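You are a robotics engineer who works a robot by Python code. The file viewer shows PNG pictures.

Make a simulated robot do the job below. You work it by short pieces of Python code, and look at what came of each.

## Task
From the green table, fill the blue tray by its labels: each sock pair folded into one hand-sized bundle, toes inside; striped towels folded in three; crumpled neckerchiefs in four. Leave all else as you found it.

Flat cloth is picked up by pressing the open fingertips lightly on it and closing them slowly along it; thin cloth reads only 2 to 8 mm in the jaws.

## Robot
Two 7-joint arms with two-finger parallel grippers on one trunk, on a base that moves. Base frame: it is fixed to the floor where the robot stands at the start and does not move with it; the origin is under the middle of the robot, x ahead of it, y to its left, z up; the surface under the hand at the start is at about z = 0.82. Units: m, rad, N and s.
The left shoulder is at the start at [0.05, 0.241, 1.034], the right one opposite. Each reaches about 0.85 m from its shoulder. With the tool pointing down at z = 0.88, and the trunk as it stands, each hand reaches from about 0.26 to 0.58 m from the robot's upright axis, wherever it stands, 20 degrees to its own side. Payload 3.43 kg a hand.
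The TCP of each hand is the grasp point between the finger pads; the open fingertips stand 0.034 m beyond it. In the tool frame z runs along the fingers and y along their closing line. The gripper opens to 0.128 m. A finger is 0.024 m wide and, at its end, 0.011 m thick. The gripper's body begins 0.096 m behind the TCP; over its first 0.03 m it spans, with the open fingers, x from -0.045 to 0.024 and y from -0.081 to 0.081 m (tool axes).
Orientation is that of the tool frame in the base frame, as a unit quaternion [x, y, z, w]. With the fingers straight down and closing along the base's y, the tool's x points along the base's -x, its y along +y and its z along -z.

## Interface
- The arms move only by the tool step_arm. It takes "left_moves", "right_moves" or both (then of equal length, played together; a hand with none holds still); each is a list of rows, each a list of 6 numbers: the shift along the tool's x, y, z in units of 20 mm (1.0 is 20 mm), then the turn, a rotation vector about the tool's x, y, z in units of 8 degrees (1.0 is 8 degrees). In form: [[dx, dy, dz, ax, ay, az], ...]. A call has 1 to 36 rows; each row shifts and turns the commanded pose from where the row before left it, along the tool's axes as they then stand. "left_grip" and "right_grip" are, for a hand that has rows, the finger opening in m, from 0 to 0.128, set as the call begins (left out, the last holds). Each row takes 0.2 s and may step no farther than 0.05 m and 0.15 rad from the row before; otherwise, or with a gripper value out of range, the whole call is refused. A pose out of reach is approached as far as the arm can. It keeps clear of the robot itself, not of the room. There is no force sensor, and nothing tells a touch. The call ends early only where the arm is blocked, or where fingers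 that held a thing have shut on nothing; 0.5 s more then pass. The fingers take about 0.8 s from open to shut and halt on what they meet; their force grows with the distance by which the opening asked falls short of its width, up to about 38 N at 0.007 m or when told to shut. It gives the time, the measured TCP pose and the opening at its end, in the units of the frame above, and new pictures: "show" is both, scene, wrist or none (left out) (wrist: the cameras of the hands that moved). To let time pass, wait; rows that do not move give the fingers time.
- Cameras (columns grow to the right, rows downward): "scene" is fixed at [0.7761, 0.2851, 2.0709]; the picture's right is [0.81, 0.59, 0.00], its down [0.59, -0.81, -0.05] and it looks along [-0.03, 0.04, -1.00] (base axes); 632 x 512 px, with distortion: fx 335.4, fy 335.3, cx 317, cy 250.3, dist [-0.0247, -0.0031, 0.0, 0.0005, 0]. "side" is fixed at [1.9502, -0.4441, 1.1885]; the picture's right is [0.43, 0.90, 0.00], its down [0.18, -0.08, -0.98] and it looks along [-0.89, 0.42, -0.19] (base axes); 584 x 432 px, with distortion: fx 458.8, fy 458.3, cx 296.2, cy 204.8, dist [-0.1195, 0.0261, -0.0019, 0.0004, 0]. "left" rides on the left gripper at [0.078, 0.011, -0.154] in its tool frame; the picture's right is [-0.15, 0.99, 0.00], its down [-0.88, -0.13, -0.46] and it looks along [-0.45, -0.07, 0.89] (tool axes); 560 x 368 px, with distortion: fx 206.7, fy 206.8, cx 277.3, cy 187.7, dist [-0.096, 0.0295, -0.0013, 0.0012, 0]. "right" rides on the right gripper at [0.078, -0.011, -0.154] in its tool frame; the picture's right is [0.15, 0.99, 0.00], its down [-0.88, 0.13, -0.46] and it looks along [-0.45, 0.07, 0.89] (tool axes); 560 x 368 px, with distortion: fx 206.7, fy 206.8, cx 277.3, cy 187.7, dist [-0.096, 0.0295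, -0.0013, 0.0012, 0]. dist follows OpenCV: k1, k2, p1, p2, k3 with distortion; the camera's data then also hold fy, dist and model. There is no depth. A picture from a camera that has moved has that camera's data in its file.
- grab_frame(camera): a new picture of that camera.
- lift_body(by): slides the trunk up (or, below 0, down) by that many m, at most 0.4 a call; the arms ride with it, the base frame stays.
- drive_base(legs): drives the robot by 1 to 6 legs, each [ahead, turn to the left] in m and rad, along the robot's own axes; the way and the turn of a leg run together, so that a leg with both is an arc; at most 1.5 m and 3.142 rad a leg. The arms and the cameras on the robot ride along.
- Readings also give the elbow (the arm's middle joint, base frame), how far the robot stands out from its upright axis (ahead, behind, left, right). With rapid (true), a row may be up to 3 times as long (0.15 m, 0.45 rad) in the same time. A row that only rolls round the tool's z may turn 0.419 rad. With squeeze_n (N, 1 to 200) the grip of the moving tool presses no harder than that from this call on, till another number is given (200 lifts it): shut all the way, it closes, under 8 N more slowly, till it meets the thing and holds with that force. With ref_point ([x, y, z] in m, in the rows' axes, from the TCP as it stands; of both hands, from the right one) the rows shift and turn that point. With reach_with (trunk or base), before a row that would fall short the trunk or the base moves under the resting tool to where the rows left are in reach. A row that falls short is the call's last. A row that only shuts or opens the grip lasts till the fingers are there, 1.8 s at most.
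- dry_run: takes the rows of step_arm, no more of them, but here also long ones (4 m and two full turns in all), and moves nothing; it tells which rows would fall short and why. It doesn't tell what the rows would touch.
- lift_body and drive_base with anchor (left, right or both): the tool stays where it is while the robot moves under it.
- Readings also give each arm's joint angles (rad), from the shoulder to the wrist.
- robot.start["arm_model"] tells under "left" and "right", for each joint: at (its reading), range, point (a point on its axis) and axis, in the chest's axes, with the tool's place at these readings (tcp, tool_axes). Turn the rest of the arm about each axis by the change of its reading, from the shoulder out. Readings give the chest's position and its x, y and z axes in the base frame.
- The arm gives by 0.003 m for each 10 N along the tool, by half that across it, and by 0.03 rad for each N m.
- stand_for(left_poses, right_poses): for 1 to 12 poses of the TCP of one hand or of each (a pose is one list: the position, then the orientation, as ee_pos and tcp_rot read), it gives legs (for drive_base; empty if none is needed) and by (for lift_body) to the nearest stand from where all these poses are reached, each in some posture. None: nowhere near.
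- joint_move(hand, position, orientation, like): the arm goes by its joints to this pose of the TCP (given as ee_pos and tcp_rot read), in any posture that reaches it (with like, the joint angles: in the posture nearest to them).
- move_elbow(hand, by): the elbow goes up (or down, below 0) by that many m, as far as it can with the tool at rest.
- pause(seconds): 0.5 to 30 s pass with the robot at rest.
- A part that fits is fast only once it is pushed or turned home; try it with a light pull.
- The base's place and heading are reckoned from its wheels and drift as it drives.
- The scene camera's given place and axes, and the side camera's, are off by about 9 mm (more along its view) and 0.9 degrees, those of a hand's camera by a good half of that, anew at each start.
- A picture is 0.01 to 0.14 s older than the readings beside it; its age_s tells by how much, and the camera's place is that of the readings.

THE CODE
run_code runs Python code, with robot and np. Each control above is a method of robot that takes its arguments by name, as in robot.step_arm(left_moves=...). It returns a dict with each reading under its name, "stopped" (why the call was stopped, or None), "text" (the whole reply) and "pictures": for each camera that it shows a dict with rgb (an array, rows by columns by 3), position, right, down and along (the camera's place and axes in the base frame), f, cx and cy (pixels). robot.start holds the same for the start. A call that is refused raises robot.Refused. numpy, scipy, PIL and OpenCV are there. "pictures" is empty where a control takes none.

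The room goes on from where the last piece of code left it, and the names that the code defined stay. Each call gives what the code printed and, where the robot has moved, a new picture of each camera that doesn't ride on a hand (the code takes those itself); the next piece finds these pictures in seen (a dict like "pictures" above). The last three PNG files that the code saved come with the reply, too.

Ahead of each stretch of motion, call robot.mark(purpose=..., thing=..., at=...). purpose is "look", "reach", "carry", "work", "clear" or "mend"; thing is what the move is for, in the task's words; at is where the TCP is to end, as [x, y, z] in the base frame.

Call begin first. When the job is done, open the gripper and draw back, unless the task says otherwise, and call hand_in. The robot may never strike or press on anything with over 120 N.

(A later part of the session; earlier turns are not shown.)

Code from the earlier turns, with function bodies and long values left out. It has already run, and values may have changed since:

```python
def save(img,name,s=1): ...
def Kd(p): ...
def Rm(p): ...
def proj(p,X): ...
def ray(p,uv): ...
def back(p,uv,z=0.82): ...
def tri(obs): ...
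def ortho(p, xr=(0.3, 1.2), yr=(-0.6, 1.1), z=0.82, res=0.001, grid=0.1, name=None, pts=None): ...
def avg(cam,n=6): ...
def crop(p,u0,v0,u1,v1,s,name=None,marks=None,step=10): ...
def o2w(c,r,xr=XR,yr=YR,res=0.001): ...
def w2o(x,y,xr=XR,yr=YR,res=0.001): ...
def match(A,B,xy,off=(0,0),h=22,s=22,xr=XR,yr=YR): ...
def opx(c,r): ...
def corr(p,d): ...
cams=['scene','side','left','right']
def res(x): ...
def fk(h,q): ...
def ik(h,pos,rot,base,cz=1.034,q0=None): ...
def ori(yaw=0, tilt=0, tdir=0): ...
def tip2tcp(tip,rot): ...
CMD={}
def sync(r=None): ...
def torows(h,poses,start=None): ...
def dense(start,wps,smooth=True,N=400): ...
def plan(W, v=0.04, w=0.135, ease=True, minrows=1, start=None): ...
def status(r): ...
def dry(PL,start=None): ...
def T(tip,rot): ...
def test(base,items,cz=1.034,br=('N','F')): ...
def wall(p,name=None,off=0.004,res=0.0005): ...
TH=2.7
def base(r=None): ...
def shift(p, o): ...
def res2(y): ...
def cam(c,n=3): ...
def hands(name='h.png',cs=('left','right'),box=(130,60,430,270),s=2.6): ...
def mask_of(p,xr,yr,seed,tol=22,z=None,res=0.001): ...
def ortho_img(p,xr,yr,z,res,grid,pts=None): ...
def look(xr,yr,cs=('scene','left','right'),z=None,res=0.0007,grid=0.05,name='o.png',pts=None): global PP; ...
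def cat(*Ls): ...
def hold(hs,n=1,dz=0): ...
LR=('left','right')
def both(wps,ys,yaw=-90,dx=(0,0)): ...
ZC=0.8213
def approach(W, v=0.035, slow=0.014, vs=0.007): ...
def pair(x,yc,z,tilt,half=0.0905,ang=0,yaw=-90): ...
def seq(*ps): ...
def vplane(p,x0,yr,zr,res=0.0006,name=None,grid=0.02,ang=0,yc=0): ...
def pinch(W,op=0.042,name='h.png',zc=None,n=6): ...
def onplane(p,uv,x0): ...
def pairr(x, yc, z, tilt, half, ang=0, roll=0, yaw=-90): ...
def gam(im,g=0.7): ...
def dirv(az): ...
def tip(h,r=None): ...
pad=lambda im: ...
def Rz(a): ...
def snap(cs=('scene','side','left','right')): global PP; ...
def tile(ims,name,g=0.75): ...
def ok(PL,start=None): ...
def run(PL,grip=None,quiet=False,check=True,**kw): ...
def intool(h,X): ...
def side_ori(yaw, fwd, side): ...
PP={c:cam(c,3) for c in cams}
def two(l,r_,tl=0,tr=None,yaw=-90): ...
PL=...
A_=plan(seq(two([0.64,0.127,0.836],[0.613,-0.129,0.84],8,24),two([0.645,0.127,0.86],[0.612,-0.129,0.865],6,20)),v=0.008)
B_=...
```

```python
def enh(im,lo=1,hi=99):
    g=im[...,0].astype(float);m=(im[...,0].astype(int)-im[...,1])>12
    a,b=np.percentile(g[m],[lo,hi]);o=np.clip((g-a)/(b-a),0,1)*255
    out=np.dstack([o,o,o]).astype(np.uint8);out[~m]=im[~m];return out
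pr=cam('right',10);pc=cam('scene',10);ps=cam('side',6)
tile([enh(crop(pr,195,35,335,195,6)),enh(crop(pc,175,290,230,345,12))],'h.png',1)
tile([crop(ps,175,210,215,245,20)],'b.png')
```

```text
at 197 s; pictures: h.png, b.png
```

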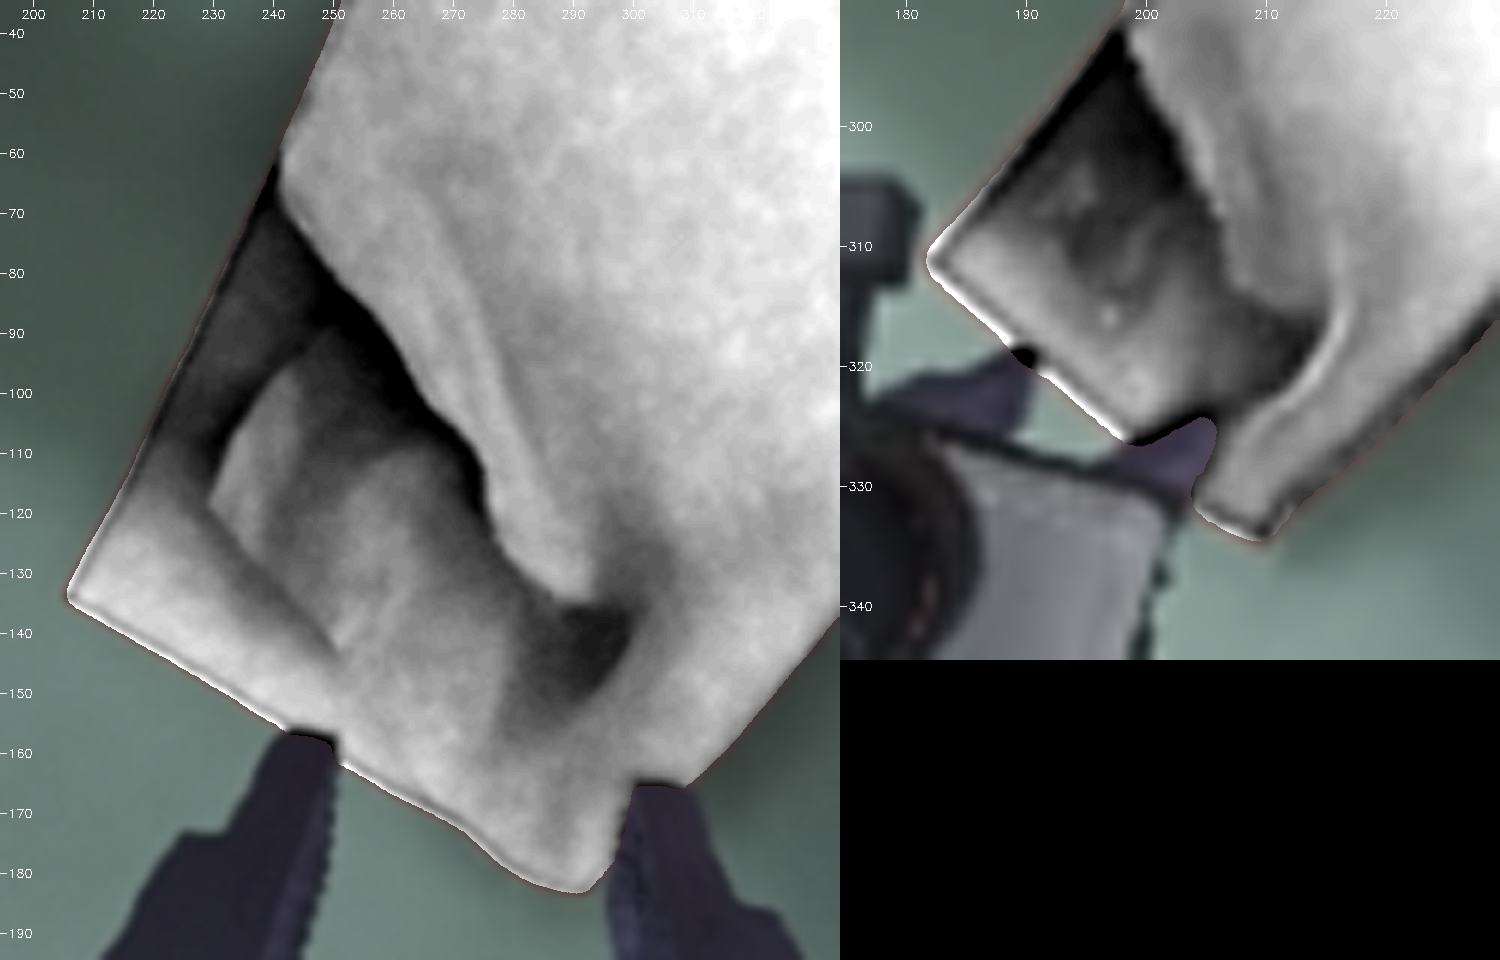

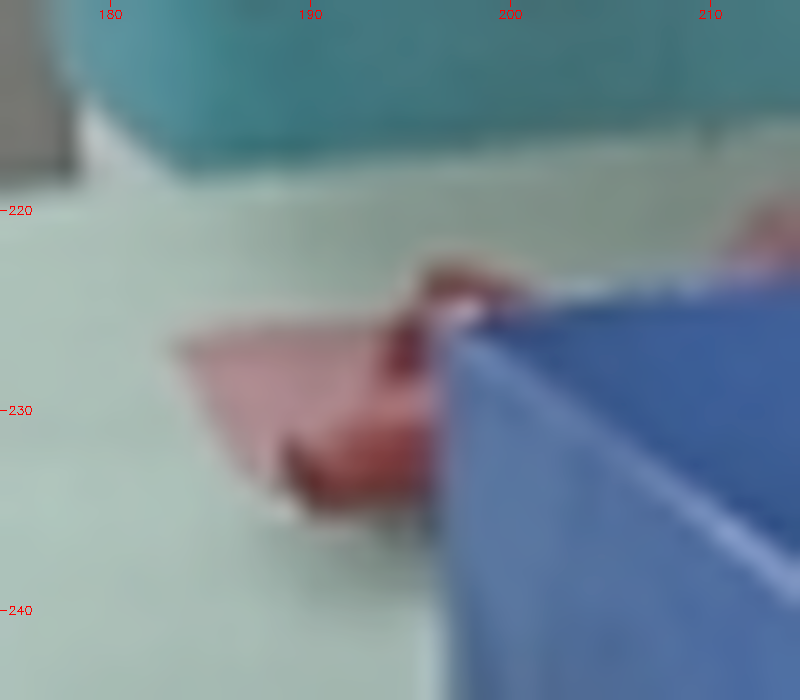

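```python
print(tri([(pr,(229,118)),(ps,(195.5,222.7))]))
X,_=tri([(pr,(229,118)),(ps,(195.5,222.7))]);print(proj(pc,X))
for uv in [(243,95),(251,144),(262,110),(242,65)]: print(uv,back(pr,[uv],0.83).round(3))
print(back(pr,[(205.5,134.5),(291,183)],0.822).round(3))
```

```text
(array([ 0.5098931 , -0.11204324,  0.83383793]), [array([-0.5,  0.6]), array([0.3, 0. ])])
[[190.4166555  307.35146527]]
(243, 95) [[ 0.514 -0.079  0.83 ]]
(251, 144) [[ 0.549 -0.129  0.83 ]]
(262, 110) [[ 0.543 -0.083  0.83 ]]
(242, 65) [[ 0.499 -0.049  0.83 ]]
[[ 0.488 -0.149  0.822]
 [ 0.628 -0.157  0.822]]
at 197 s; pictures: none, as the robot has not moved
```

```python
robot.mark(purpose='mend',thing='red neckerchief',at=[0.514,-0.101,0.858])
W={'left':[T([0.54,0.13,0.885],ori(-90)),T([0.525,0.085,ZC-0.002],ori(-90))],'right':[T([0.53,-0.104,0.87],ori(-87)),T([0.514,-0.101,0.8235],ori(-90))]}
r=run(approach(W,v=0.035),grip={'left':0.02,'right':0.036})
tile([enh(crop(cam('right',4),200,90,360,220,5))],'h0.png',1)
r=run(hold(['right'],6),grip={'right':0},squeeze_n=25)
tile([crop(cam('right',4),200,90,360,220,5)],'h.png',0.6)
```

```text
left tip [0.5251 0.0844 0.8217] err mm [ 0.1 -0.5  2.4] deg 0.2 w 0.0203 q [1.96, 0.34, -1.8, 1.88, 1.9, -1.38, -0.14] el [0.465, 0.375, 1.1429]
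right tip [ 0.5147 -0.1005  0.823 ] err mm [ 0.6  0.3 -0.5] deg 0.4 w 0.0355 q [2.14, 0.7, -2.01, 2.13, -1.22, 1.31, -0.25] el [0.424, -0.38, 1.162]
t 200.1 base [0.1429, 0.0408, 0.038] chest [0.1467, 0.0384, 1.0338] stopped None
left tip [0.5251 0.0844 0.8217] err mm [ 0.1 -0.5  2.4] deg 0.2 w 0.0203 q [1.96, 0.34, -1.8, 1.87, 1.9, -1.38, -0.14] el [0.465, 0.375, 1.1429]
right tip [ 0.5144 -0.101   0.8232] err mm [ 0.2 -0.1 -0.3] deg 0.5 w 0.0018 q [2.15, 0.7, -2.01, 2.13, -1.22, 1.31, -0.25] el [0.423, -0.38, 1.162]
t 202.9 base [0.143, 0.0408, 0.038] chest [0.1466, 0.0384, 1.0336] stopped None
at 203 s; pictures: scene, side, h0.png, h.png
```

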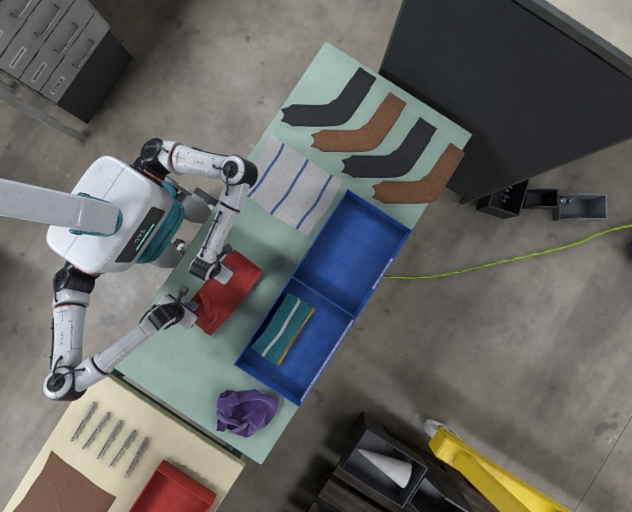

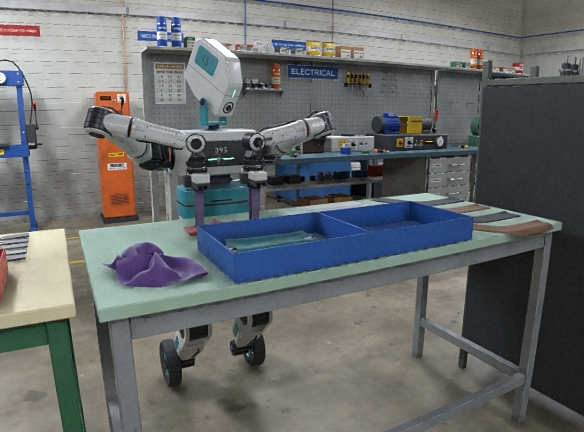

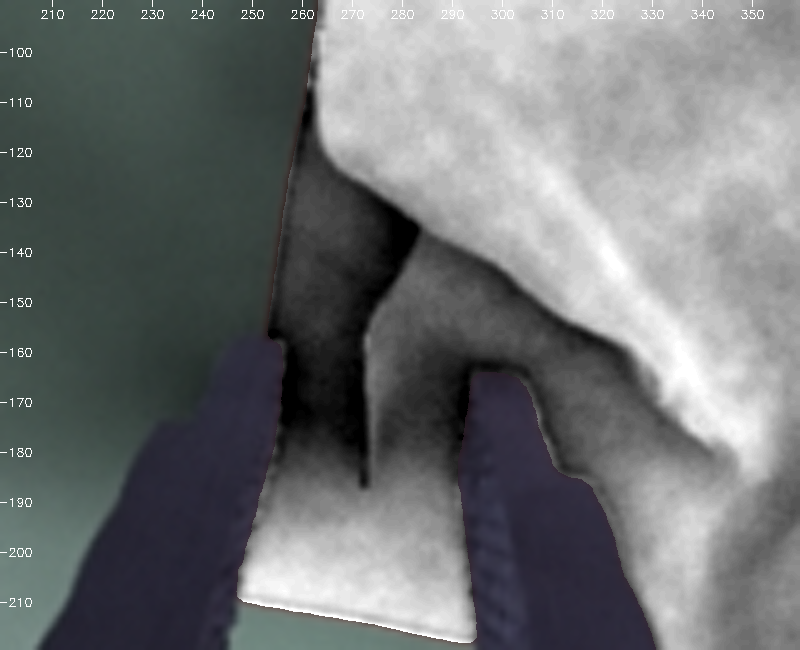

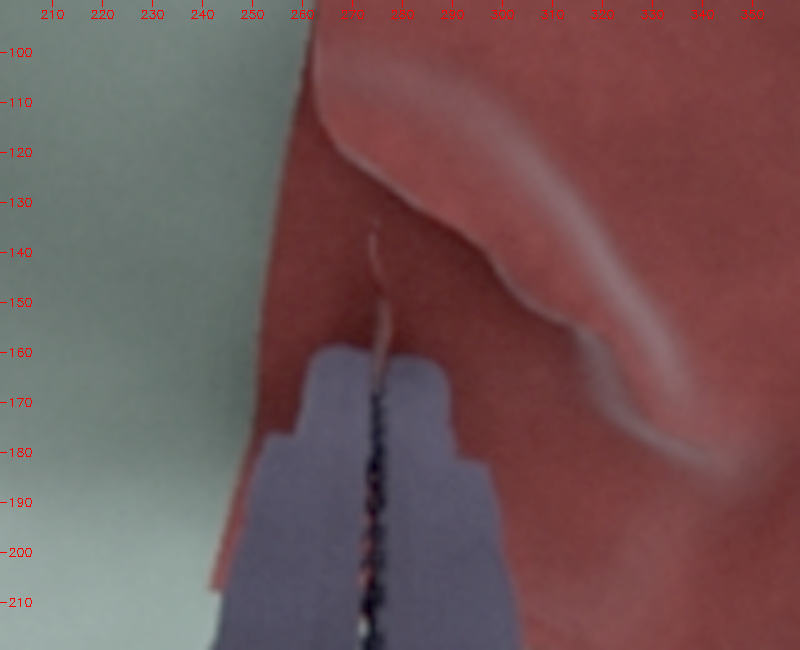

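```python
robot.mark(purpose='mend',thing='red neckerchief',at=[0.5,-0.146,0.866])
r=run(plan({'right':[T([0.511,-0.11,0.84],ori(-90)),T([0.503,-0.135,0.84],ori(-90)),T([0.499,-0.147,0.831],ori(-90))]},v=0.01))
look((0.44,0.70),(-0.22,0.2),res=0.0005,cs=('scene','right'))
tile([enh(crop(cam('right',4),200,20,460,240,4))],'h0.png',1)
```

```text
left tip [0.5251 0.0844 0.8217] err mm [ 0.1 -0.5  2.4] deg 0.2 w 0.0203 q [1.96, 0.34, -1.8, 1.87, 1.9, -1.38, -0.14] el [0.465, 0.375, 1.142]
right tip [ 0.4993 -0.147   0.8301] err mm [ 0.1 -0.1 -0.9] deg 0.4 w 0.0018 q [2.21, 0.88, -2.04, 2.22, -1.23, 1.37, -0.32] el [0.387, -0.423, 1.152]
t 205.1 base [0.143, 0.0408, 0.038] chest [0.1467, 0.0384, 1.0333] stopped None
at 205 s; pictures: scene, side, o.png, h0.png
```

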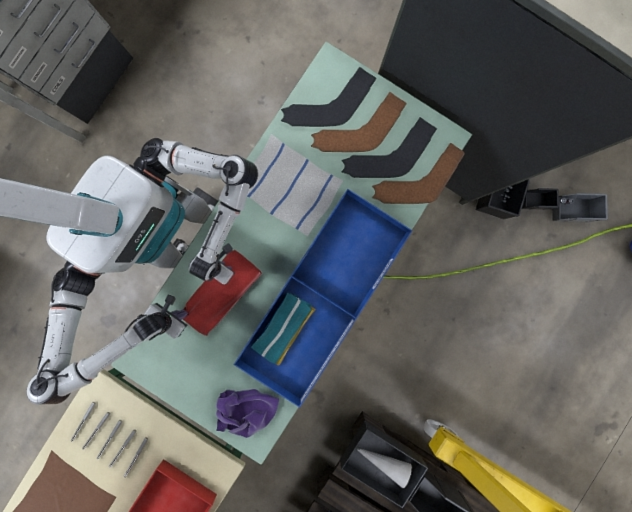

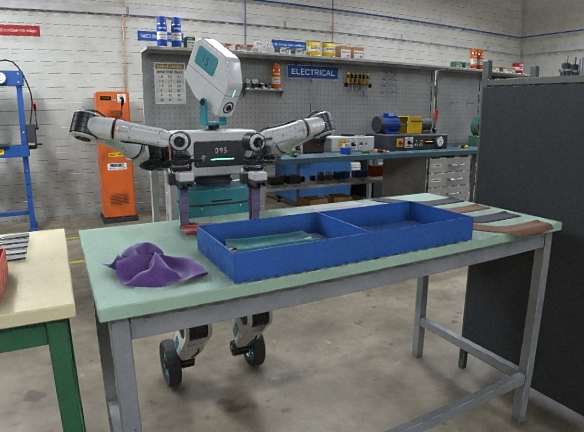

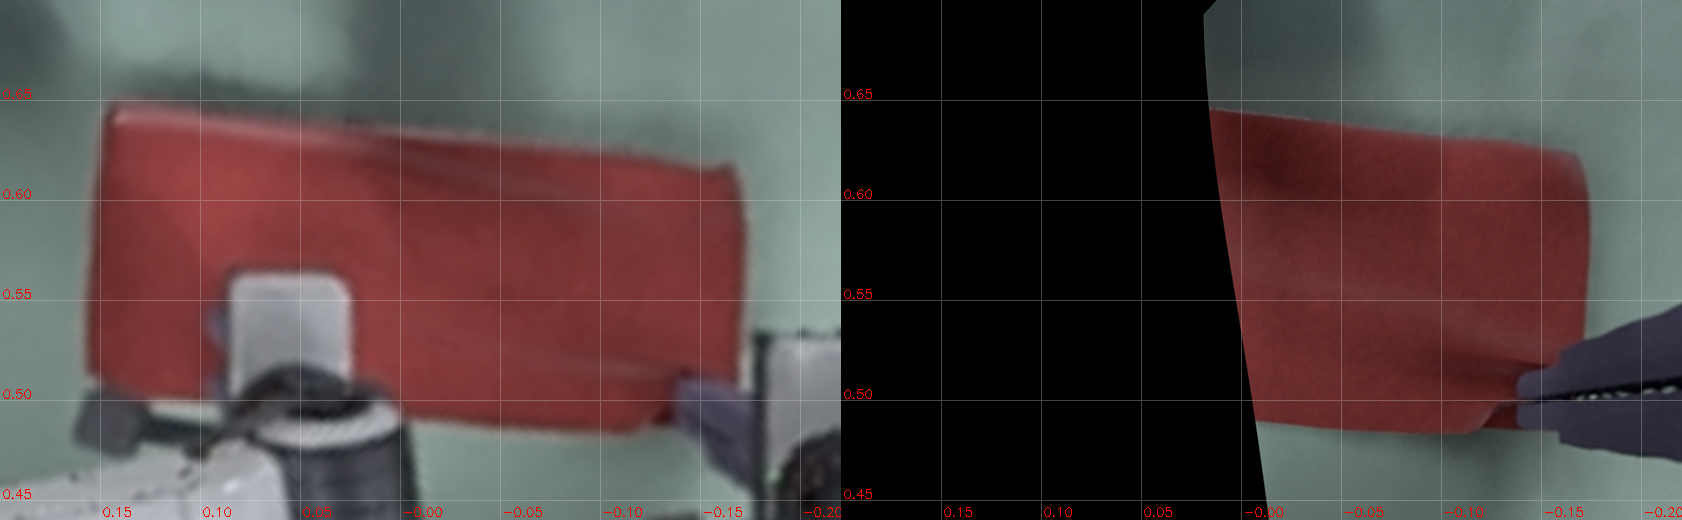

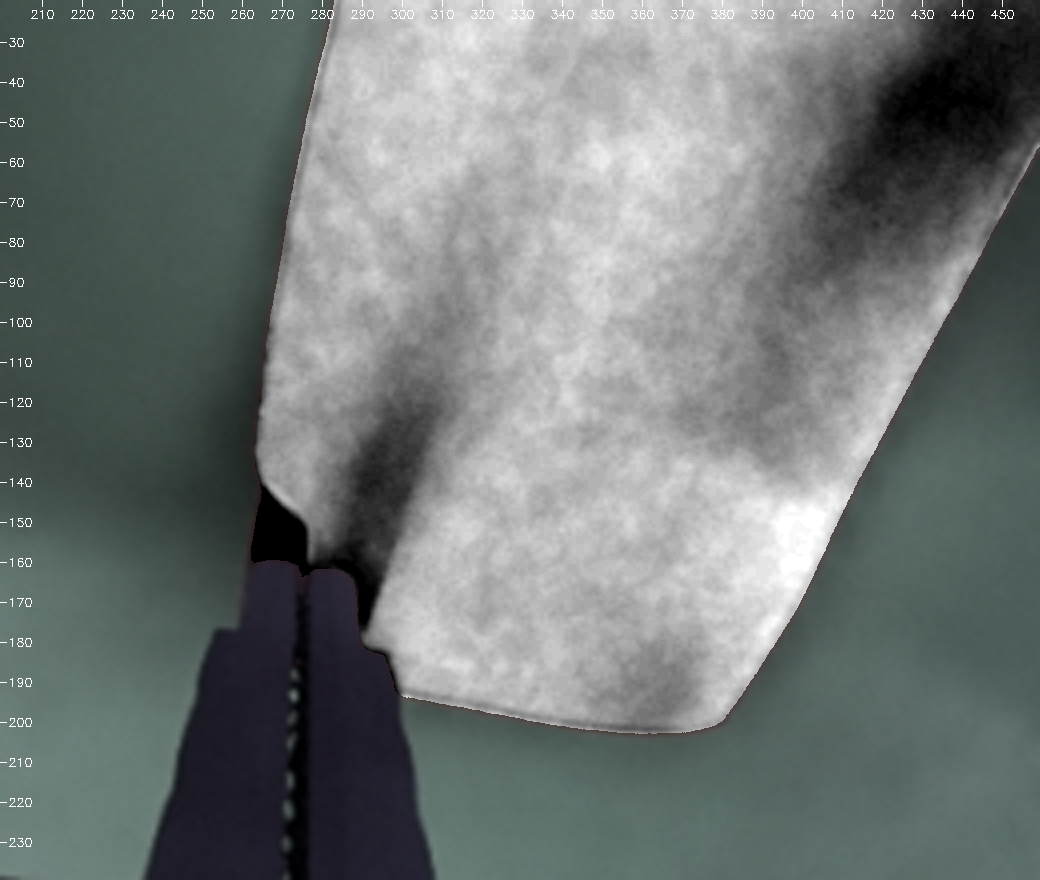

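```python
robot.mark(purpose='clear',thing='red neckerchief',at=[0.56,-0.03,0.91])
A_=plan({'right':[T([0.497,-0.147,0.829],ori(-90)),T([0.474,-0.147,0.829],ori(-90))],'left':[CMD['left'],CMD['left']]},v=0.008)
B_=plan({'left':[T([0.525,0.087,0.86],ori(-90)),T([0.55,0.19,0.92],ori(-90)),T([0.58,0.26,0.95],ori(-90))],'right':[T([0.472,-0.147,0.865],ori(-85)),T([0.52,-0.09,0.885],ori(-48)),T([0.558,-0.02,0.875],ori(-6))]},v=0.035,start={h:A_[h][-1] for h in LR})
r=run(cat(hold(LR,1),A_),grip={'right':0.02},squeeze_n=200,quiet=True)
r=run(B_,grip={'right':0.056})
look((0.44,0.70),(-0.22,0.2),res=0.0005,cs=('scene','right'))
```

```text
left tip [0.5791 0.2605 0.9492] err mm [-0.9  0.5 -0.8] deg 0.1 w 0.02 q [2.13, 0.75, -1.73, 1.7, 2.01, -1.74, -0.65] el [0.387, 0.485, 1.159]
right tip [ 0.5586 -0.0203  0.8748] err mm [ 0.7 -0.4 -0.2] deg 0.3 w 0.0558 q [2.03, 0.44, -1.76, 1.79, -1.16, 1.5, -1.71] el [0.469, -0.308, 1.158]
t 210.3 base [0.143, 0.0408, 0.038] chest [0.147, 0.0384, 1.034] stopped None
at 210 s; pictures: scene, side, o.png
```

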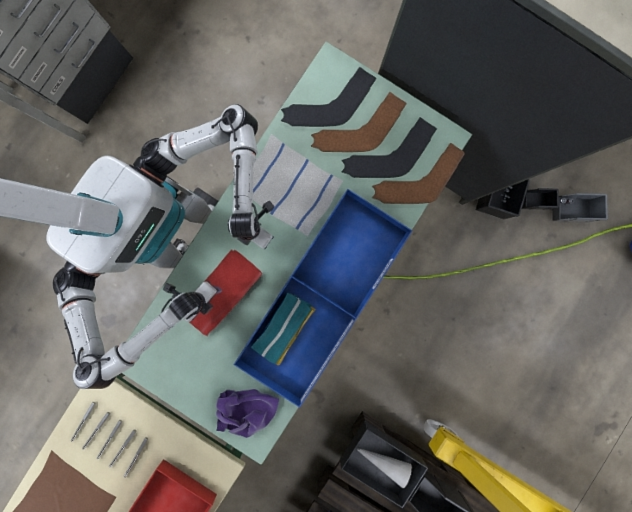

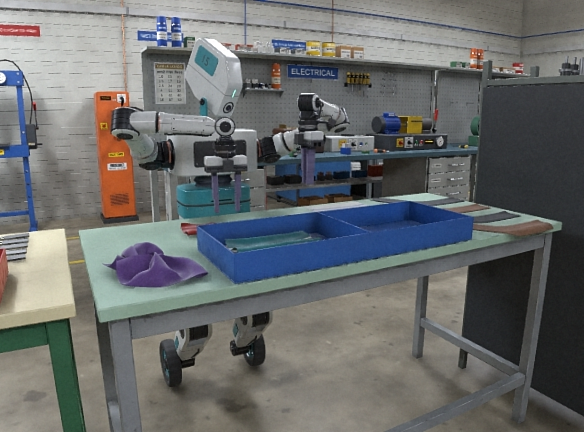

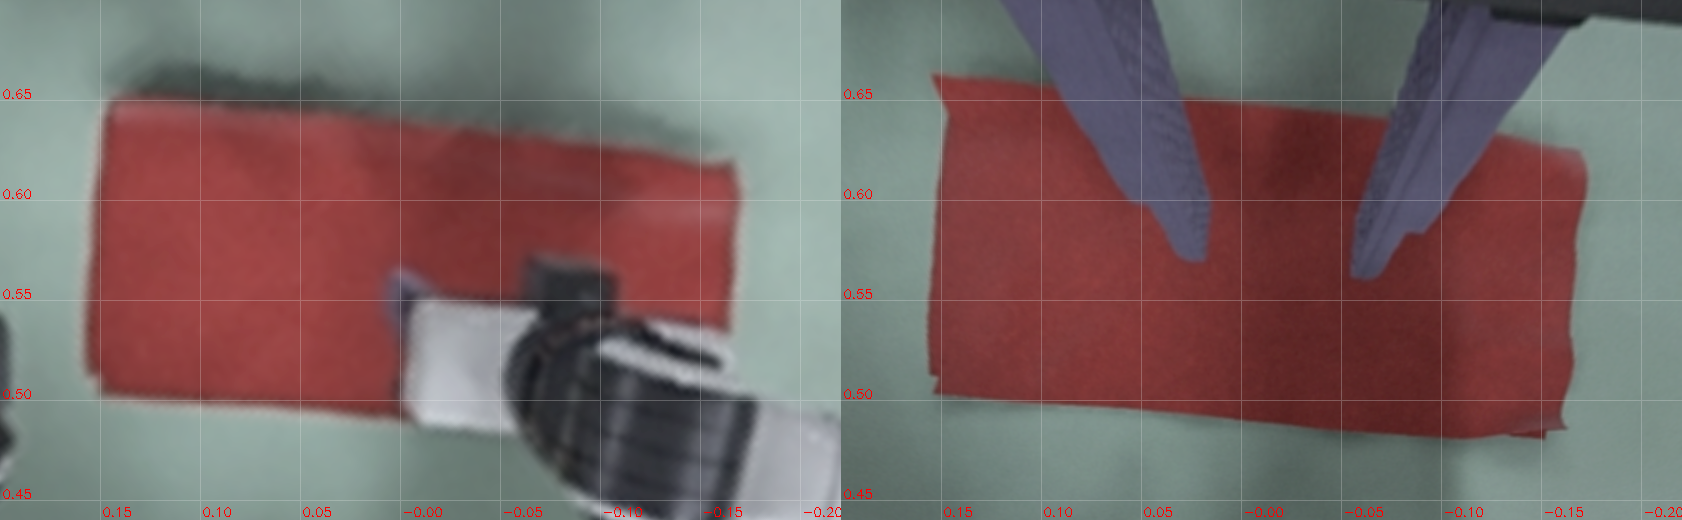

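```python
robot.mark(purpose='reach',thing='red neckerchief',at=[0.562,-0.006,0.852])
W={'right':[T([0.562,-0.006,ZC-0.004],ori(-4.5))]}
r=run(approach(W,v=0.03))
r=run(hold(['right'],7),grip={'right':0},squeeze_n=25)
look((0.44,0.70),(-0.22,0.2),res=0.0005,cs=('scene','right'))
```

```text
left tip [0.5788 0.2602 0.9495] err mm [-1.2  0.2 -0.5] deg 0.2 w 0.02 q [2.13, 0.75, -1.73, 1.7, 2.01, -1.74, -0.65] el [0.388, 0.485, 1.16]
right tip [ 0.5631 -0.0058  0.8215] err mm [0.9 0.1 4.2] deg 0.4 w 0.0558 q [1.93, 0.4, -1.81, 1.8, -1.27, 1.4, -1.69] el [0.484, -0.294, 1.134]
t 211.7 base [0.143, 0.0408, 0.038] chest [0.1466, 0.0384, 1.0342] stopped None
left tip [0.5788 0.2603 0.9495] err mm [-1.2  0.3 -0.5] deg 0.1 w 0.02 q [2.13, 0.75, -1.73, 1.7, 2.01, -1.74, -0.65] el [0.388, 0.485, 1.159]
right tip [ 0.5633 -0.0059  0.8214] err mm [ 1.1 -0.1  4.1] deg 0.5 w 0.0118 q [1.94, 0.39, -1.82, 1.8, -1.26, 1.4, -1.7] el [0.483, -0.294, 1.136]
t 215.1 base [0.143, 0.0408, 0.038] chest [0.1466, 0.0383, 1.034] stopped None
at 215 s; pictures: scene, side, o.png
```

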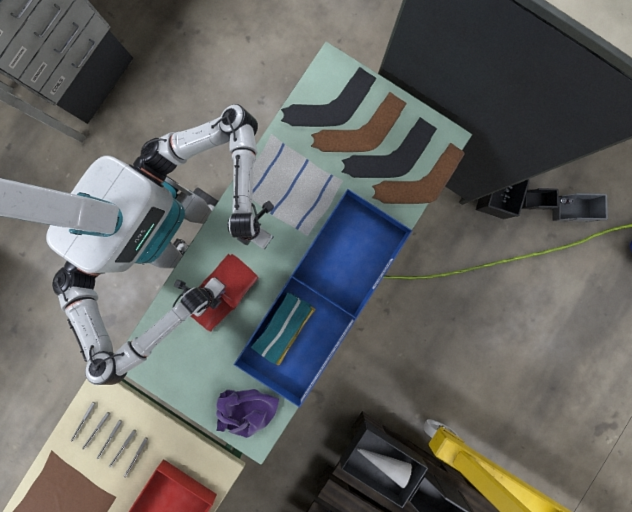

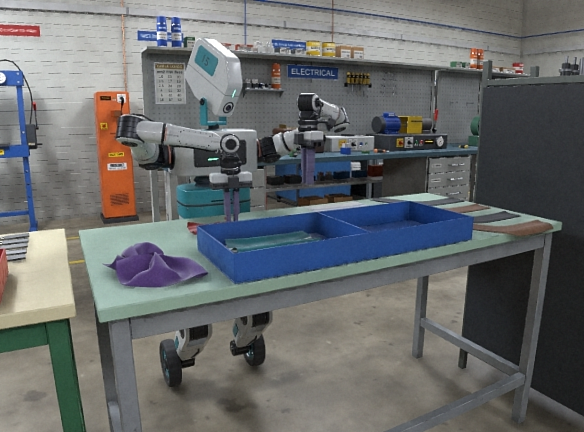

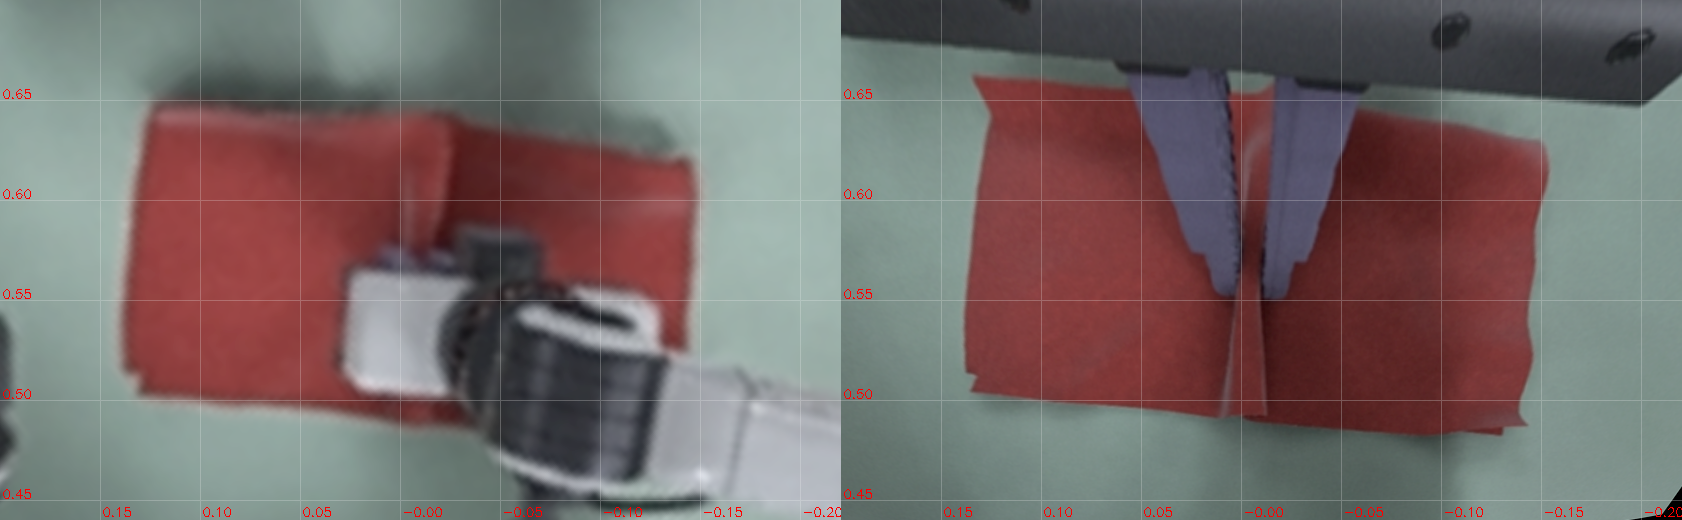

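```python
r=run(hold(['right'],3,0.002),grip={'right':0},squeeze_n=35)
robot.mark(purpose='carry',thing='red neckerchief',at=[0.562,-0.006,0.89])
r=run(plan({'right':[T([0.562,-0.006,0.852],ori(-4.5))]},v=0.015))
snap();tile([crop(PP['right'],120,40,440,240,3,step=20),crop(PP['side'],175,180,285,245,8)],'h.png',0.65)
```

```text
left tip [0.579  0.2603 0.9494] err mm [-1.   0.3 -0.6] deg 0.1 w 0.02 q [2.13, 0.75, -1.73, 1.7, 2.01, -1.74, -0.65] el [0.388, 0.485, 1.159]
right tip [ 0.5633 -0.0059  0.8215] err mm [ 1.1 -0.1  2.2] deg 0.5 w 0.0118 q [1.94, 0.39, -1.82, 1.8, -1.26, 1.4, -1.7] el [0.483, -0.294, 1.136]
t 215.8 base [0.143, 0.0408, 0.038] chest [0.1468, 0.0384, 1.0339] stopped None
left tip [0.5792 0.2603 0.9494] err mm [-0.8  0.3 -0.6] deg 0.1 w 0.02 q [2.13, 0.75, -1.73, 1.7, 2.01, -1.74, -0.65] el [0.388, 0.485, 1.159]
right tip [ 0.5625 -0.0065  0.8522] err mm [ 0.3 -0.7  0.2] deg 0.5 w 0.0097 q [1.99, 0.4, -1.78, 1.78, -1.21, 1.45, -1.71] el [0.478, -0.295, 1.148]
t 216.9 base [0.143, 0.0408, 0.038] chest [0.147, 0.0384, 1.034] stopped None
at 217 s; pictures: scene, side, h.png
```

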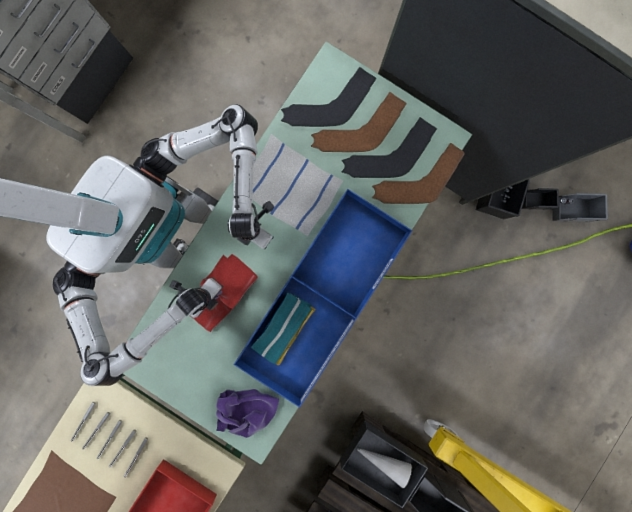

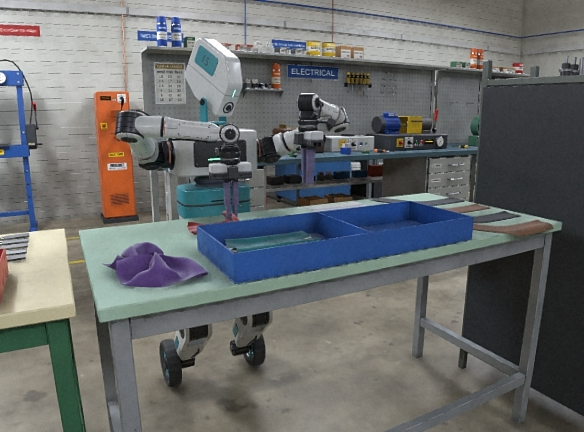

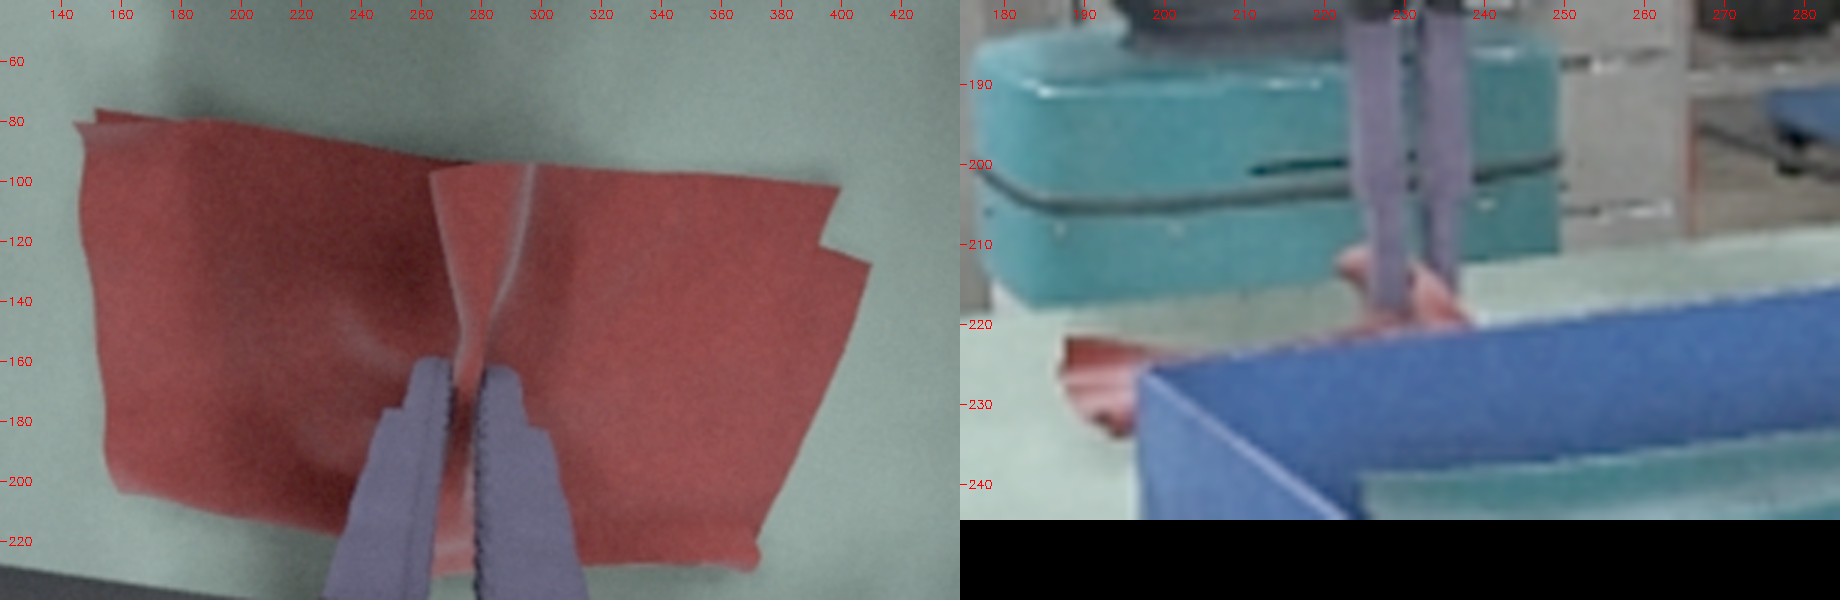

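```python
robot.mark(purpose='carry',thing='red neckerchief',at=[0.69,-0.06,1.09])
PL=plan({'right':[T([0.563,-0.006,0.93],ori(-4.5)),T([0.575,-0.012,1.0],ori(-15,2)),T([0.63,-0.035,1.05],ori(-50,12)),T([0.70,-0.055,1.065],ori(-87.3,25,TH))]},v=0.025,w=0.12)
r=run(PL)
```

```text
left tip [0.5796 0.2602 0.9492] err mm [-0.4  0.2 -0.8] deg 0.1 w 0.02 q [2.13, 0.75, -1.73, 1.7, 2.01, -1.74, -0.65] el [0.388, 0.485, 1.16]
right tip [ 0.7003 -0.056   1.0649] err mm [ 0.1 -1.1 -0.2] deg 0.6 w 0.002 q [2.38, 0.41, -1.86, 1.42, -1.21, 1.48, -0.64] el [0.413, -0.301, 1.242]
t 221.3 base [0.143, 0.0408, 0.038] chest [0.1472, 0.0383, 1.0347] stopped None
at 222 s; pictures: scene, side
```

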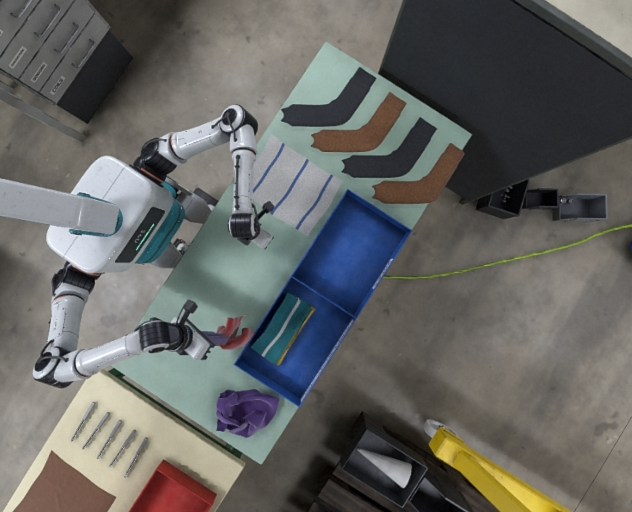

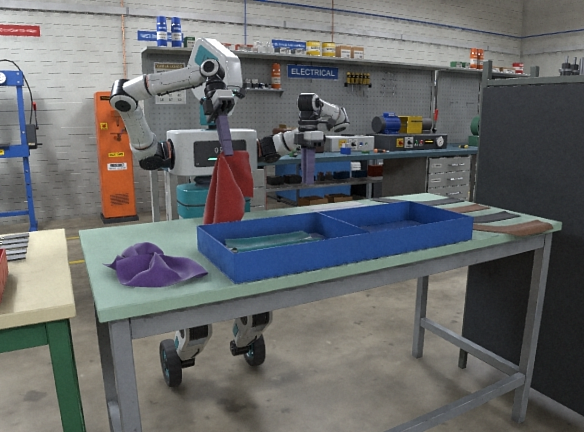

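```python
snap();tile([vplane(PP['side'],0.705,(-0.2,0.1),(0.86,1.12),res=0.0004),crop(PP['right'],170,20,350,220,3.5,step=20),crop(PP['scene'],195,310,265,375,8)],'h.png',0.65)
```

```text
at 222 s; pictures: h.png
```

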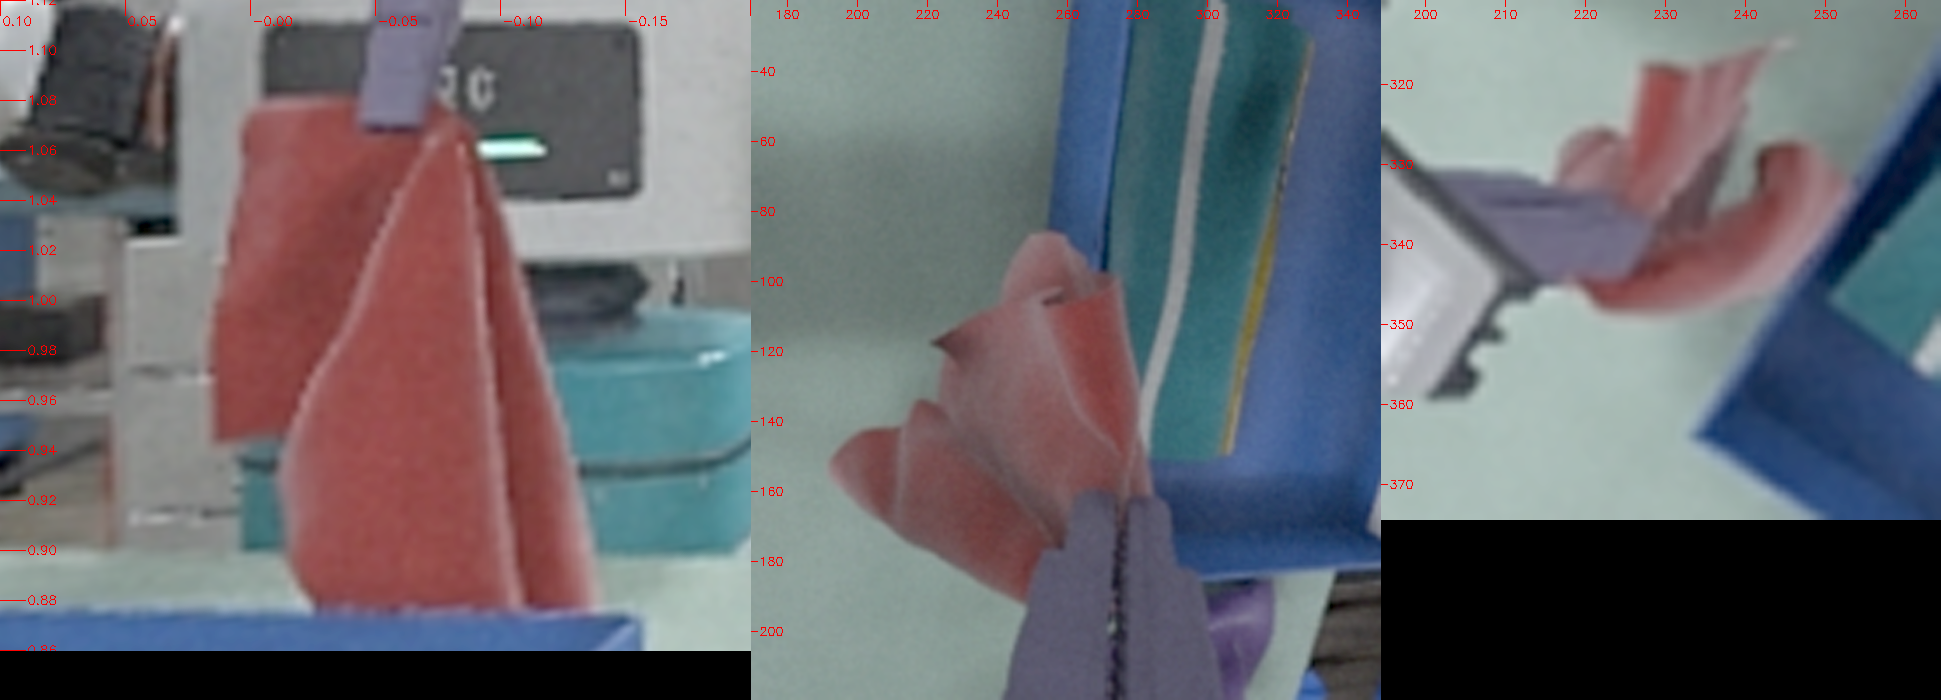

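```python
PP={c:cam(c,4) for c in cams};ps,pc,pr=PP['side'],PP['scene'],PP['right']
tile([crop(ps,195,140,265,235,8),crop(pr,180,70,300,200,6),crop(pc,205,305,260,355,11)],'h.png',0.6)
print(tri([(pc,(246,314.5)),(ps,(253,198))]))
```

```text
(array([0.70234525, 0.01388704, 0.93899643]), [array([ 0.6, -0.4]), array([-0.8, -0.2])])
at 222 s; pictures: h.png
```

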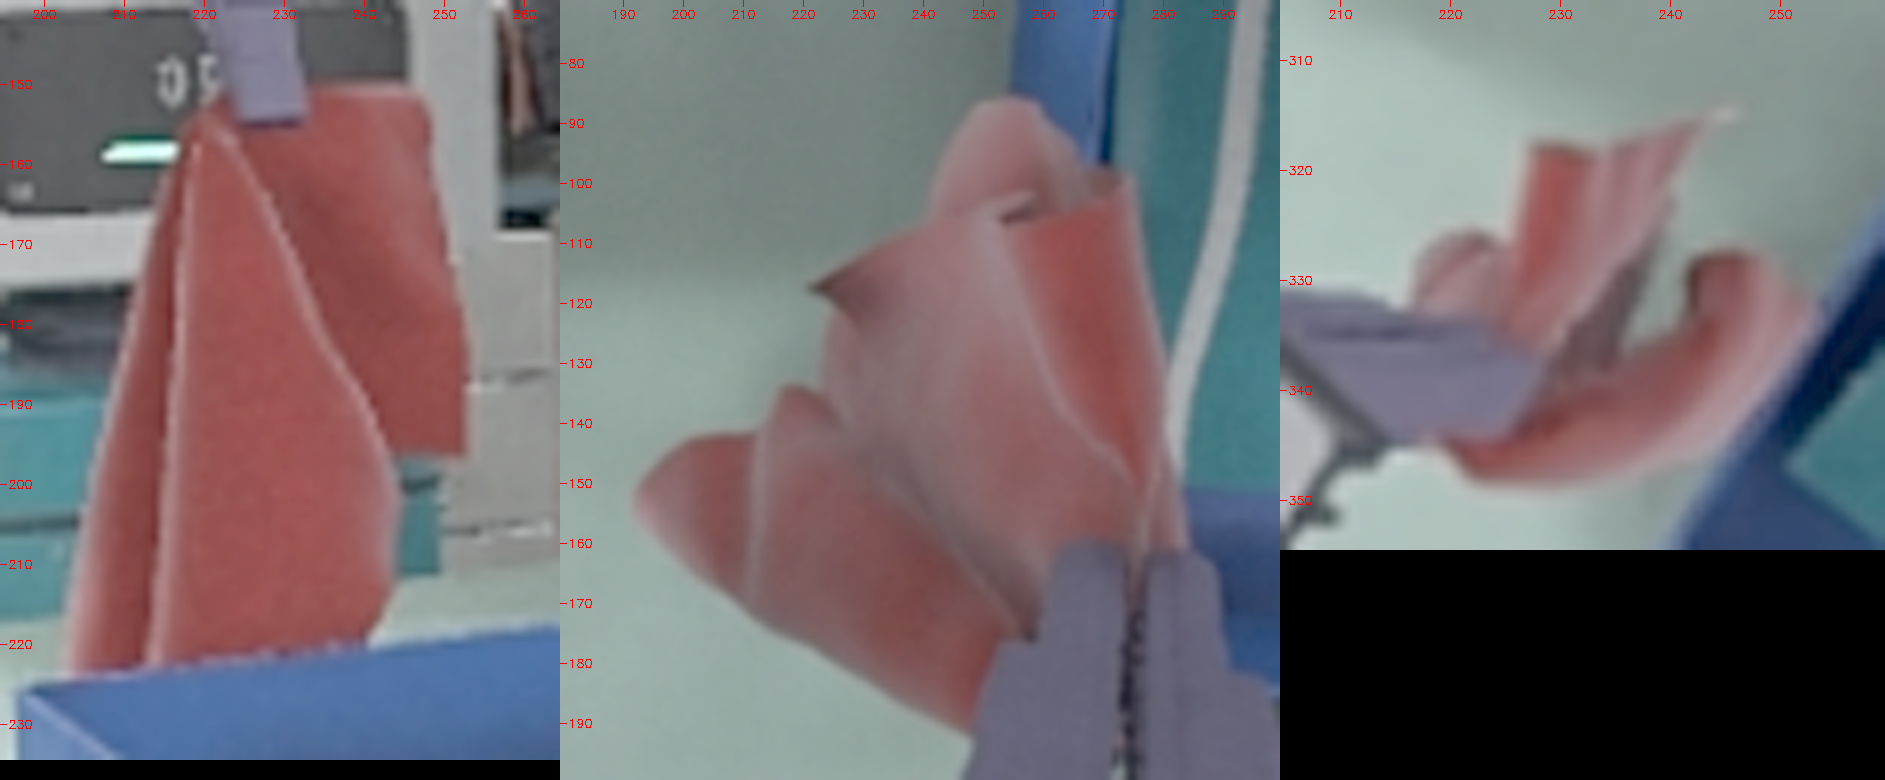

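```python
snap()
save(PP['scene']['rgb'],'a.png',2)
save(PP['side']['rgb'],'b.png',2)
save(np.hstack([PP['left']['rgb'],PP['right']['rgb']]),'c.png',1.5)
```

```text
at 222 s; pictures: a.png, b.png, c.png
```

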